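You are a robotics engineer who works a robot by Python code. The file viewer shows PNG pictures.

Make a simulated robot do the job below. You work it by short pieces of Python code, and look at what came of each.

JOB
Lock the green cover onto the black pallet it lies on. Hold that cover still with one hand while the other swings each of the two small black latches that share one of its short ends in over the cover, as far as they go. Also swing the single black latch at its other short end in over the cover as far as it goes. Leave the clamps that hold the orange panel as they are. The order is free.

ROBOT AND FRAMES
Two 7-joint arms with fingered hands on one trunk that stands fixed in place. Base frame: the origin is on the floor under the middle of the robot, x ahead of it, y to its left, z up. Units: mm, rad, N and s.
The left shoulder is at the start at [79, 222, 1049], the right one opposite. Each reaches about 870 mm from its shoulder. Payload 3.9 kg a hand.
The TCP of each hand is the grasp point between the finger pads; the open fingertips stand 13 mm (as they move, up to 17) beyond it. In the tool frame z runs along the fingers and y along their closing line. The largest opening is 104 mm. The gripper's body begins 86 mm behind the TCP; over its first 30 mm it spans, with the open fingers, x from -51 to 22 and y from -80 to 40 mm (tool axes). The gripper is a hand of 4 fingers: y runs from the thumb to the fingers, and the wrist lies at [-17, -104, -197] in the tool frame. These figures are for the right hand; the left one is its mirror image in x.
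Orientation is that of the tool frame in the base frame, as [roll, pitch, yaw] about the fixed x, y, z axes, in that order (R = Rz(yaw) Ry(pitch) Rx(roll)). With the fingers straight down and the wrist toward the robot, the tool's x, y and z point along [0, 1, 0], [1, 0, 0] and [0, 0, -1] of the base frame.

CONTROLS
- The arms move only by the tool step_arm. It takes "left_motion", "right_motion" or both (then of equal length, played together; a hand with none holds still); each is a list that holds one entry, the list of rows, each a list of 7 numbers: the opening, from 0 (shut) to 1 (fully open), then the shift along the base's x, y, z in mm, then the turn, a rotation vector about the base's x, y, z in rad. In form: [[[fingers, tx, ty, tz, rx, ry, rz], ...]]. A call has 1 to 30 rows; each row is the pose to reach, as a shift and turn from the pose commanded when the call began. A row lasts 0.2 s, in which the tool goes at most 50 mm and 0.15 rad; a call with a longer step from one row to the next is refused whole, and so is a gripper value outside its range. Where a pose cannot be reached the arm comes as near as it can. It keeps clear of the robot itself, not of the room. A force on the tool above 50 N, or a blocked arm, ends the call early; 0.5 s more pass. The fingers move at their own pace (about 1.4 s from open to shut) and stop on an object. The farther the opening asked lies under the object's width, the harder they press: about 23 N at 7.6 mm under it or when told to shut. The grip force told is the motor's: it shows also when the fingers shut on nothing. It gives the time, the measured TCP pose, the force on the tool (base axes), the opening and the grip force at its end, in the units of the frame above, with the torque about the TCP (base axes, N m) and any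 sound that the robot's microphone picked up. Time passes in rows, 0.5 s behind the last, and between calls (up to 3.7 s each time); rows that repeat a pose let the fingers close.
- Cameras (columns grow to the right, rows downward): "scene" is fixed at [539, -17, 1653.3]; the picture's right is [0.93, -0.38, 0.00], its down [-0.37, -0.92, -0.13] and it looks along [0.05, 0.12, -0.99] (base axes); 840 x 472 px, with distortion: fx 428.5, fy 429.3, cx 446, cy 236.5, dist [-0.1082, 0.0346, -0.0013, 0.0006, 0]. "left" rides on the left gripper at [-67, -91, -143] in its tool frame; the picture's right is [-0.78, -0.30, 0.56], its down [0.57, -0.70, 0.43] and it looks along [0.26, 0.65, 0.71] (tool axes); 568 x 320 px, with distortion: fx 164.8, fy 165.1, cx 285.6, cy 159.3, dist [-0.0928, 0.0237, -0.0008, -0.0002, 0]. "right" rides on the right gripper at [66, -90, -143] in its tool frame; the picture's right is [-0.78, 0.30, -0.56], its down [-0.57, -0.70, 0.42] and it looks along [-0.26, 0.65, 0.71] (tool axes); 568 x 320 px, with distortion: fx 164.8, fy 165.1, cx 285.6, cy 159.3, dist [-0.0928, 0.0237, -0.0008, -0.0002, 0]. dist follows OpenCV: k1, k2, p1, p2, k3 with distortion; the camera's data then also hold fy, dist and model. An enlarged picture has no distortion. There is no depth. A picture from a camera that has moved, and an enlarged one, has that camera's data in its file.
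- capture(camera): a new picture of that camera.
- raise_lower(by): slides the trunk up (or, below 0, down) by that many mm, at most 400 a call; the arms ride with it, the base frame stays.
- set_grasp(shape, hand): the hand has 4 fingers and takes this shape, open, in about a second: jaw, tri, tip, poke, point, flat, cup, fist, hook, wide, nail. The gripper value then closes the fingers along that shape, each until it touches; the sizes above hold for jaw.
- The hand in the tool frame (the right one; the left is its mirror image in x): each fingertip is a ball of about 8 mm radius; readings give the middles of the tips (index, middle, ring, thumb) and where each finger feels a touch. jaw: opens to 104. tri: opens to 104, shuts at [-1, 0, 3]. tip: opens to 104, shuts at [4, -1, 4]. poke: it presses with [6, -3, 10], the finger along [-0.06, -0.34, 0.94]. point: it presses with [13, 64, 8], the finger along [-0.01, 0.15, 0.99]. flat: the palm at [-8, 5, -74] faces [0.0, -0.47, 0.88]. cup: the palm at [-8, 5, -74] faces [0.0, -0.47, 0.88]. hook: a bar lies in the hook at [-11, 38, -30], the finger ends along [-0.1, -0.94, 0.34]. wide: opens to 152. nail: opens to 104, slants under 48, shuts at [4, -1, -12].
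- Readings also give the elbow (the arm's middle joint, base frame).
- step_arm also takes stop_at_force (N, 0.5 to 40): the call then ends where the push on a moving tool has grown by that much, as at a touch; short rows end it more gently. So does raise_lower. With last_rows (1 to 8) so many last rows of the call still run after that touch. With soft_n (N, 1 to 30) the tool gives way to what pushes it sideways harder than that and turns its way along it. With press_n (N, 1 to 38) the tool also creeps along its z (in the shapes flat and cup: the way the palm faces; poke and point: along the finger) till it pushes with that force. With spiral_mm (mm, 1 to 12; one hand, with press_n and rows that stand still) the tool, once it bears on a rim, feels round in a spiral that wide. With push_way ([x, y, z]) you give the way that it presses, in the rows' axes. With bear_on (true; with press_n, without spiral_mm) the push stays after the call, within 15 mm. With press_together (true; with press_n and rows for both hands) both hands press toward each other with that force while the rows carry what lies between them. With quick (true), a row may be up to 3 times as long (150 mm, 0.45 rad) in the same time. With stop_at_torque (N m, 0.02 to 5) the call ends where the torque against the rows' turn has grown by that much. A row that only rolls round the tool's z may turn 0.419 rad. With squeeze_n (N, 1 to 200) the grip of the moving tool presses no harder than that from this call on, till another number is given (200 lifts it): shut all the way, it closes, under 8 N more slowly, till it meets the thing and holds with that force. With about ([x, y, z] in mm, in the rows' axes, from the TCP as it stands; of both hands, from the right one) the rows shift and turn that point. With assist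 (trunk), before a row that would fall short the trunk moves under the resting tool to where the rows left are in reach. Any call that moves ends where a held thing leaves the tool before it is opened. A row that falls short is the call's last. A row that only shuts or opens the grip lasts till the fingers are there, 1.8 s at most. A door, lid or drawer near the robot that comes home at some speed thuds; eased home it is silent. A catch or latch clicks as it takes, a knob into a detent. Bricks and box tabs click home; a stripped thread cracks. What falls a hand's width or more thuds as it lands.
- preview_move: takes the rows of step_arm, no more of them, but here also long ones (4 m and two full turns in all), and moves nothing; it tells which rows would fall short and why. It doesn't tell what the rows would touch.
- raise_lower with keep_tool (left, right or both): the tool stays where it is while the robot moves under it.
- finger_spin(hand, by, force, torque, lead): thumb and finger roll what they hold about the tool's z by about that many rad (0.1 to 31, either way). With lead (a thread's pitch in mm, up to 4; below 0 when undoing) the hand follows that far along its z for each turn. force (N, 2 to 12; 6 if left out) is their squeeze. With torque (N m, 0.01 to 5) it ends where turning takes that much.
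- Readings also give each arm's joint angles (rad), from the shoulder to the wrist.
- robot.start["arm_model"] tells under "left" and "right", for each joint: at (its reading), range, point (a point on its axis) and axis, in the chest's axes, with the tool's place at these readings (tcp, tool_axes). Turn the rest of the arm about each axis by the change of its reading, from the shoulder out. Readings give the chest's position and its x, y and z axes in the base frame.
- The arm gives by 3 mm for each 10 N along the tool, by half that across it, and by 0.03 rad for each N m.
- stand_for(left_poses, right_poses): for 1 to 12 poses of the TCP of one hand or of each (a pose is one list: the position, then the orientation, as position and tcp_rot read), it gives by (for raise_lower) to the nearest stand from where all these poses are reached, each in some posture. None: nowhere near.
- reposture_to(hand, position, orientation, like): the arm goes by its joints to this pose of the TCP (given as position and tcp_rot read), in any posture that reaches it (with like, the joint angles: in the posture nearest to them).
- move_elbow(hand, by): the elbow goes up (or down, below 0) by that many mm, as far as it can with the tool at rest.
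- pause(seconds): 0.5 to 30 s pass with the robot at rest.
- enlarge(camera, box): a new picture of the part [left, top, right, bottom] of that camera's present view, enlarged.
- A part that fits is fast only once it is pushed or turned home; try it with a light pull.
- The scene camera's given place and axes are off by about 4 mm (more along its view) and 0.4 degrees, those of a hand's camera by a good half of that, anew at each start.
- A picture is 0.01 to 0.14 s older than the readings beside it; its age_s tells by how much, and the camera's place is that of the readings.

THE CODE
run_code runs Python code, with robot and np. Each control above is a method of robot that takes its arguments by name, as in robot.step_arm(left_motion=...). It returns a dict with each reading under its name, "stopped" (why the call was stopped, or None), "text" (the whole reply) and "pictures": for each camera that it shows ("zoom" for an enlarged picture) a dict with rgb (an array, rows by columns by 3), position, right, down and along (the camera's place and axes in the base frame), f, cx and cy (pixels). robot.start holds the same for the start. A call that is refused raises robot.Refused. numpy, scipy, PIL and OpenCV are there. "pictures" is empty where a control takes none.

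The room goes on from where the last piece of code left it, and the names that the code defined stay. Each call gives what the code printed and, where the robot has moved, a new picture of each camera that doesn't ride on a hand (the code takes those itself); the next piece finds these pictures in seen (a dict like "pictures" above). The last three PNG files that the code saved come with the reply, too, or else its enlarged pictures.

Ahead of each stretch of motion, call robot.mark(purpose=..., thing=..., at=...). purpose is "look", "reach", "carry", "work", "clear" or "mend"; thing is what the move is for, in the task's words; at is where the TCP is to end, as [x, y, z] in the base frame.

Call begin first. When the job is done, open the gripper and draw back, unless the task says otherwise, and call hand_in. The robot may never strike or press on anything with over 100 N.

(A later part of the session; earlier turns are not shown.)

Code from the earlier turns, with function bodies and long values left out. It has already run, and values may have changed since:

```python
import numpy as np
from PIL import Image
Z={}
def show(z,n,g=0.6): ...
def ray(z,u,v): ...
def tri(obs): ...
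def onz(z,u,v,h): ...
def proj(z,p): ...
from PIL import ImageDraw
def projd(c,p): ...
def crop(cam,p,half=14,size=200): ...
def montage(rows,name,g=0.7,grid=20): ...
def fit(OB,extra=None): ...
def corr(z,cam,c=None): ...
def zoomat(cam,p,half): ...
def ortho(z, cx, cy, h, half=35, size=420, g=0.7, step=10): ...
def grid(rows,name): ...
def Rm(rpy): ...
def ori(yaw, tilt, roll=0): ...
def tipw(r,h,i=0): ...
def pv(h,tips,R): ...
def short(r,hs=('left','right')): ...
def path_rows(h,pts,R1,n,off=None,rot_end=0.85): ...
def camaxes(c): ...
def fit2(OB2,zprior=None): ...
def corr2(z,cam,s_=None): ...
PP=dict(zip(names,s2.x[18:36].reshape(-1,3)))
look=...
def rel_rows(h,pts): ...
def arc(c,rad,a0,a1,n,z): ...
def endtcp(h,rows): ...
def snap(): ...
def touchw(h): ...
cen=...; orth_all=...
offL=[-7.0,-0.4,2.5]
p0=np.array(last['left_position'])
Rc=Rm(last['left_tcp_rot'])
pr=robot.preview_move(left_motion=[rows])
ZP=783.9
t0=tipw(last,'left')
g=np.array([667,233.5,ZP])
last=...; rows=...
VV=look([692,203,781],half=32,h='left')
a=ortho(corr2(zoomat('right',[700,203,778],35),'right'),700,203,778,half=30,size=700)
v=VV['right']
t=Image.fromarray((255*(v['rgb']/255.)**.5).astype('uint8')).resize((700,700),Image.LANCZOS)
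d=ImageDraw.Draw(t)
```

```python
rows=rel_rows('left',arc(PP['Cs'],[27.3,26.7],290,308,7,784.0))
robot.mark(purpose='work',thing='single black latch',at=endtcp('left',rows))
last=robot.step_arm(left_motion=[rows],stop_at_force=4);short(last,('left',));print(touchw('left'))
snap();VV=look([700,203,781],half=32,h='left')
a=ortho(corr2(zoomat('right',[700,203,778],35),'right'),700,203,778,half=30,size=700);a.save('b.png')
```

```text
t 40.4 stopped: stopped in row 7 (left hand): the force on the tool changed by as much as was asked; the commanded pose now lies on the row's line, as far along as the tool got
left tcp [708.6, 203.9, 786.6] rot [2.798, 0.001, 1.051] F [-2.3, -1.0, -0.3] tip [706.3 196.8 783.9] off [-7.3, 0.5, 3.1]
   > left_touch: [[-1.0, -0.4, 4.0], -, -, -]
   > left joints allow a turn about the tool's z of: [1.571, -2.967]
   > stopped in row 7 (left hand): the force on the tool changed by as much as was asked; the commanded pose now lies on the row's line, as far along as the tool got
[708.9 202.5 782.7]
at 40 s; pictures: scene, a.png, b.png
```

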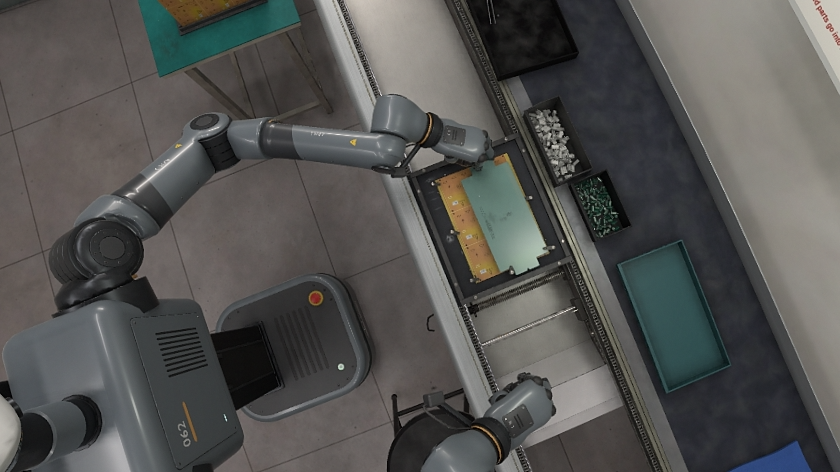

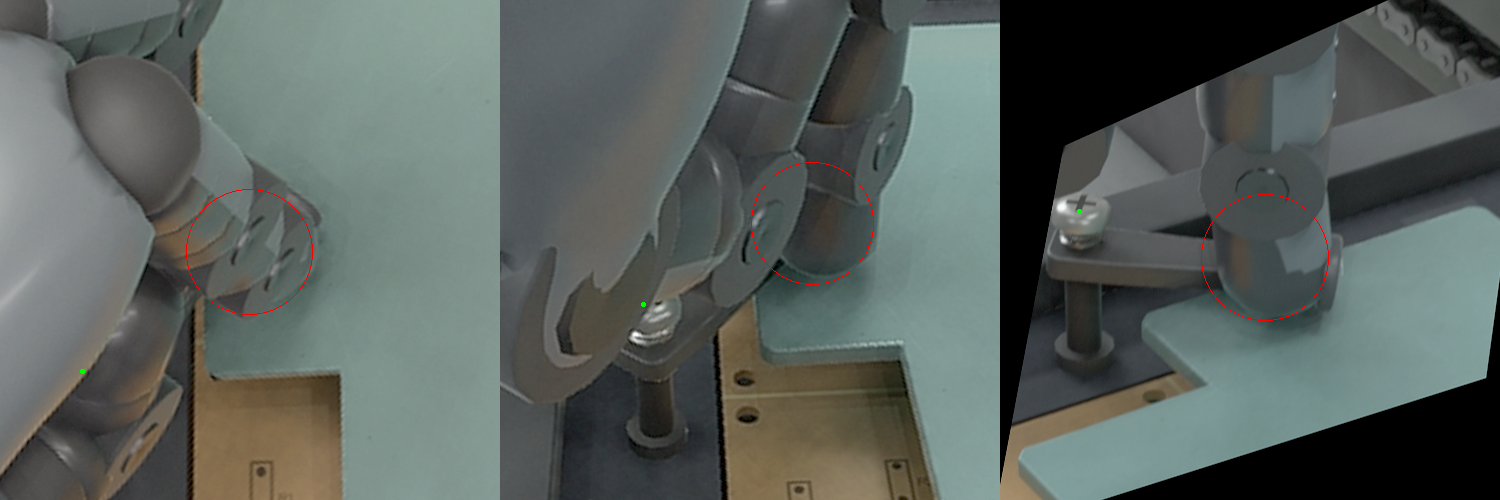

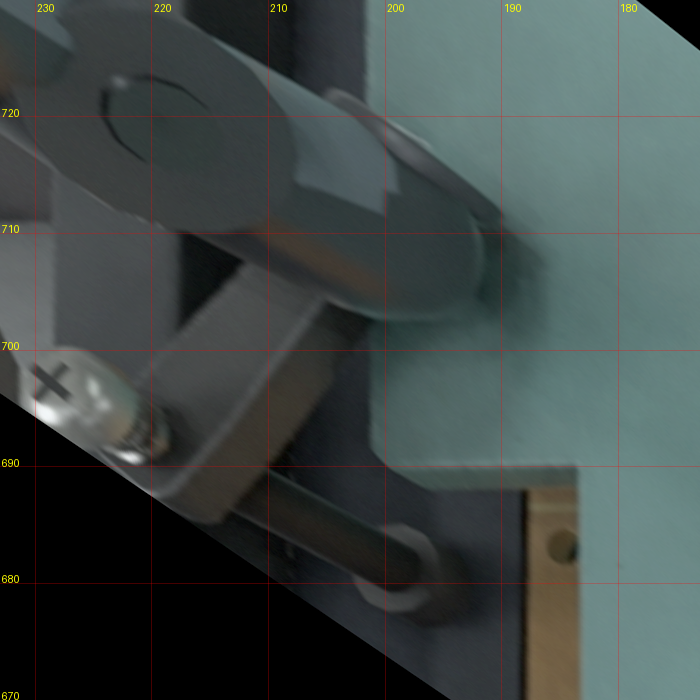

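```python
t0=tipw(last,'left')
rows=path_rows('left',[t0+[-2.5,-2.5,3],t0+[-5,-3,22],[675,215,850],[580,300,930]],ori(-10,12),12)
print(np.array(rows)[:,1:4].round(0).tolist())
pr=robot.preview_move(left_motion=[rows]);print(pr['text'])
if 'every row is in reach' in pr['text']:
    robot.mark(purpose='clear',thing='single black latch',at=endtcp('left',rows))
    last=robot.step_arm(left_motion=[rows]);short(last)
    snap();cen['C']=(702,208);orth_all()
    z=robot.enlarge(camera='scene',box=[400,125,590,315])['pictures']['zoom'];show(z,'a',.7)
    z2=robot.enlarge(camera='scene',box=[420,165,500,290])['pictures']['zoom']
    Image.fromarray(np.clip(128+(z2['rgb'].astype(float)-Z['cl']['rgb'])*2,0,255).astype('uint8')).save('b.png')
```

```text
[[-2.0, -2.0, 2.0], [-4.0, -3.0, 13.0], [-8.0, -2.0, 31.0], [-20.0, 8.0, 50.0], [-35.0, 21.0, 70.0], [-52.0, 35.0, 89.0], [-70.0, 51.0, 107.0], [-88.0, 66.0, 122.0], [-104.0, 81.0, 133.0], [-117.0, 93.0, 141.0], [-126.0, 101.0, 145.0], [-128.0, 103.0, 146.0]]
every row is in reach
left fingertips at the last pose, as now bent (base frame): [[580.0, 301.0, 930.0], [570.0, 321.0, 976.0], [568.0, 340.0, 983.0], [567.0, 303.0, 971.0]]
t 43.2 stopped: None
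left tcp [579.9, 308.0, 933.3] rot [2.926, 0.001, 1.385] F [-0.2, 0.3, 0.5] tip [579.5 301.4 930.4] off [-6.6, 0.2, 3.0]
right tcp [612.3, -205.0, 921.9] rot [2.934, 0.002, 1.656] F [0.6, 0.2, -1.0] tip [ 612.  -198.   919.4] off [7.0, -0.2, 2.5]
   > left joints allow a turn about the tool's z of: [3.491, -2.269]
at 43 s; pictures: scene, o1.png, a.png, b.png
```

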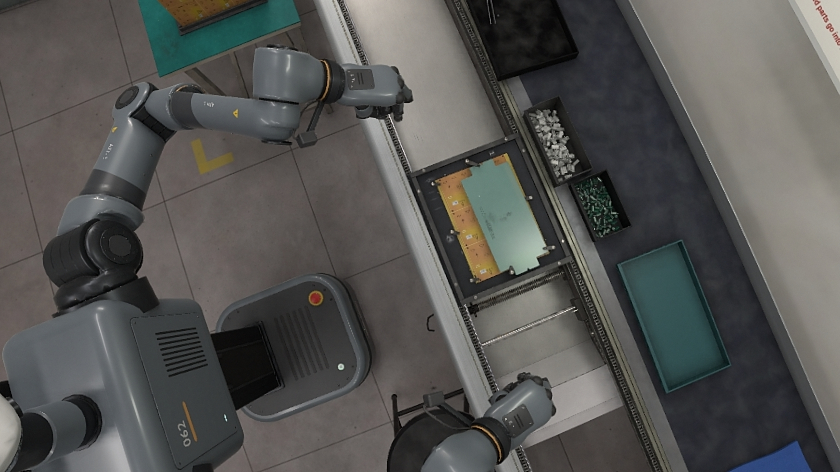

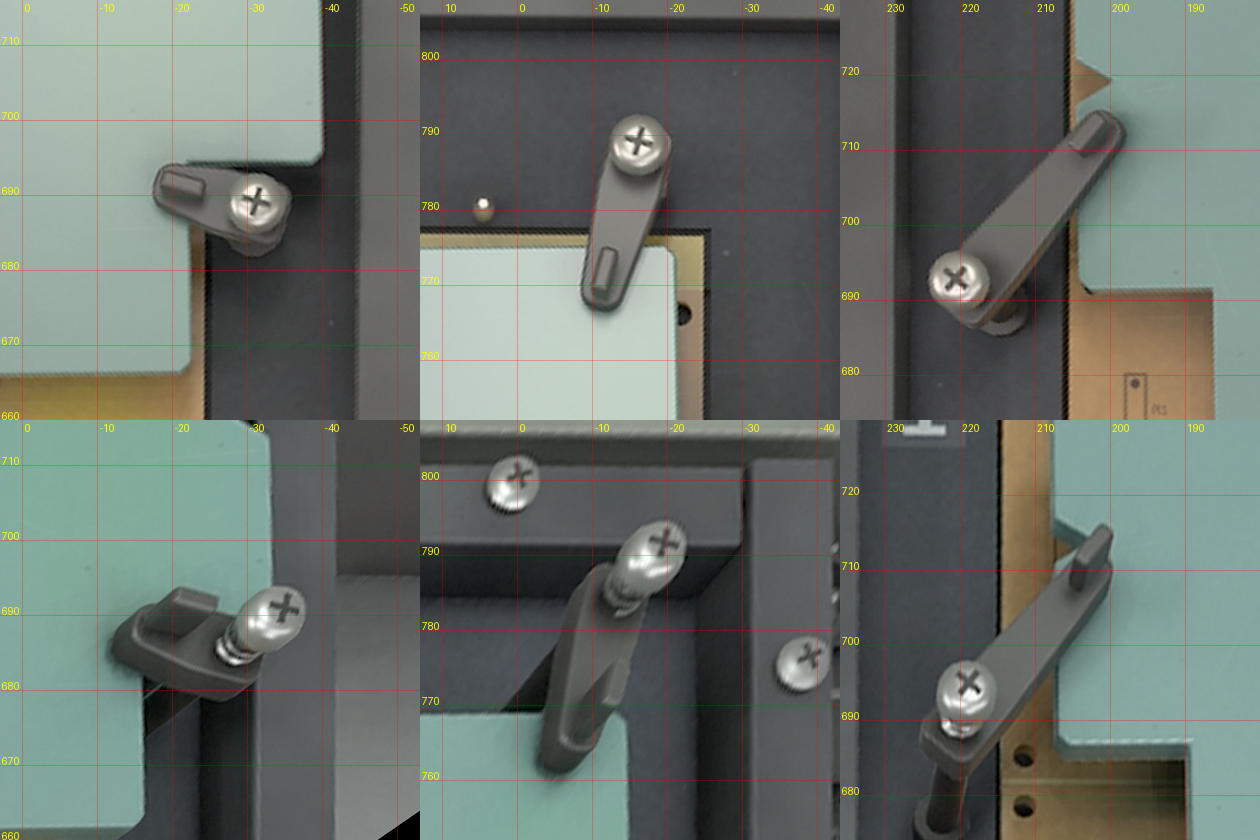

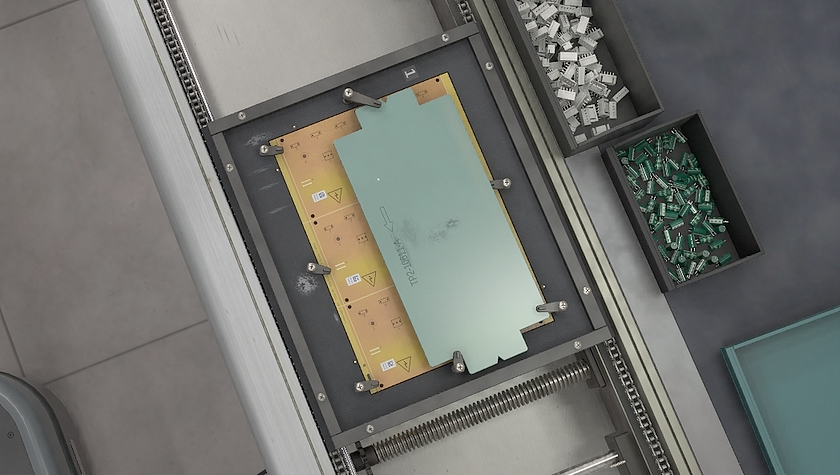

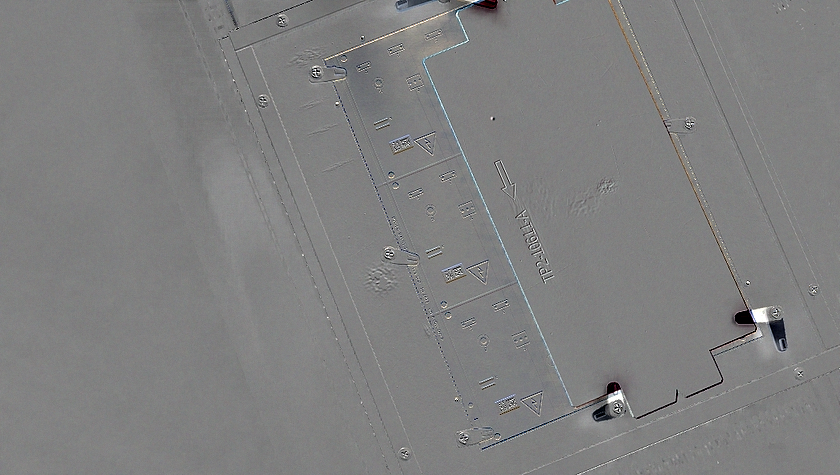

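```python
robot.mark(purpose='clear',thing='green cover',at=last['left_position'])
robot.set_grasp(shape='jaw',hand='left')
robot.mark(purpose='clear',thing='green cover',at=last['right_position'])
last=robot.set_grasp(shape='jaw',hand='right')
print(last['left_grip_width'],last['right_grip_width'],last['left_wrist_force'],last['right_wrist_force'])
z=robot.enlarge(camera='scene',box=[420,135,580,300])['pictures']['zoom'];show(z,'a',.7)
```

```text
96.3 95.1 [0.8, -0.6, -0.4] [0.1, 0.8, -1.1]
at 45 s; pictures: scene, a.png
```

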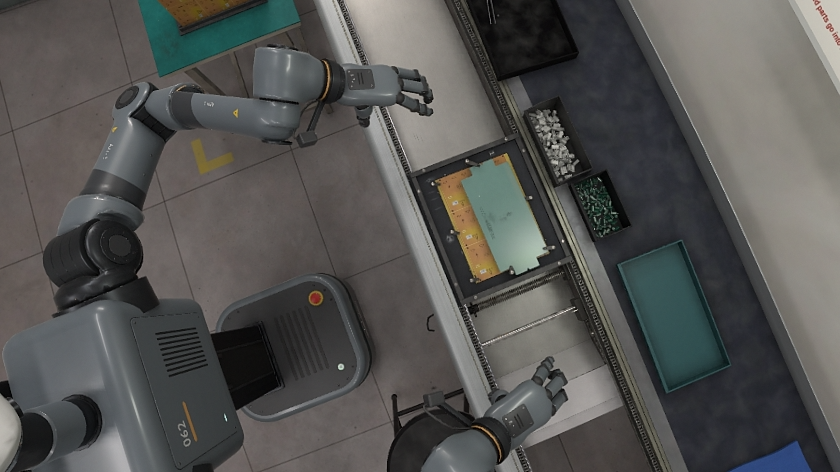

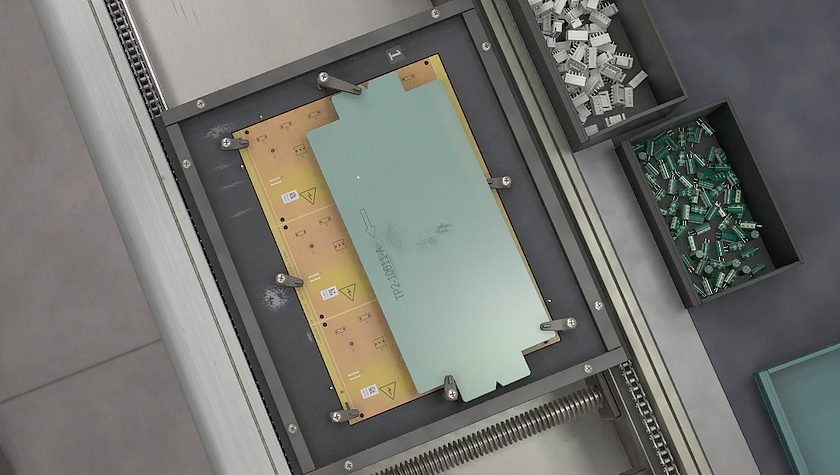

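Request:
hand_in()

```text
Handed in.
```

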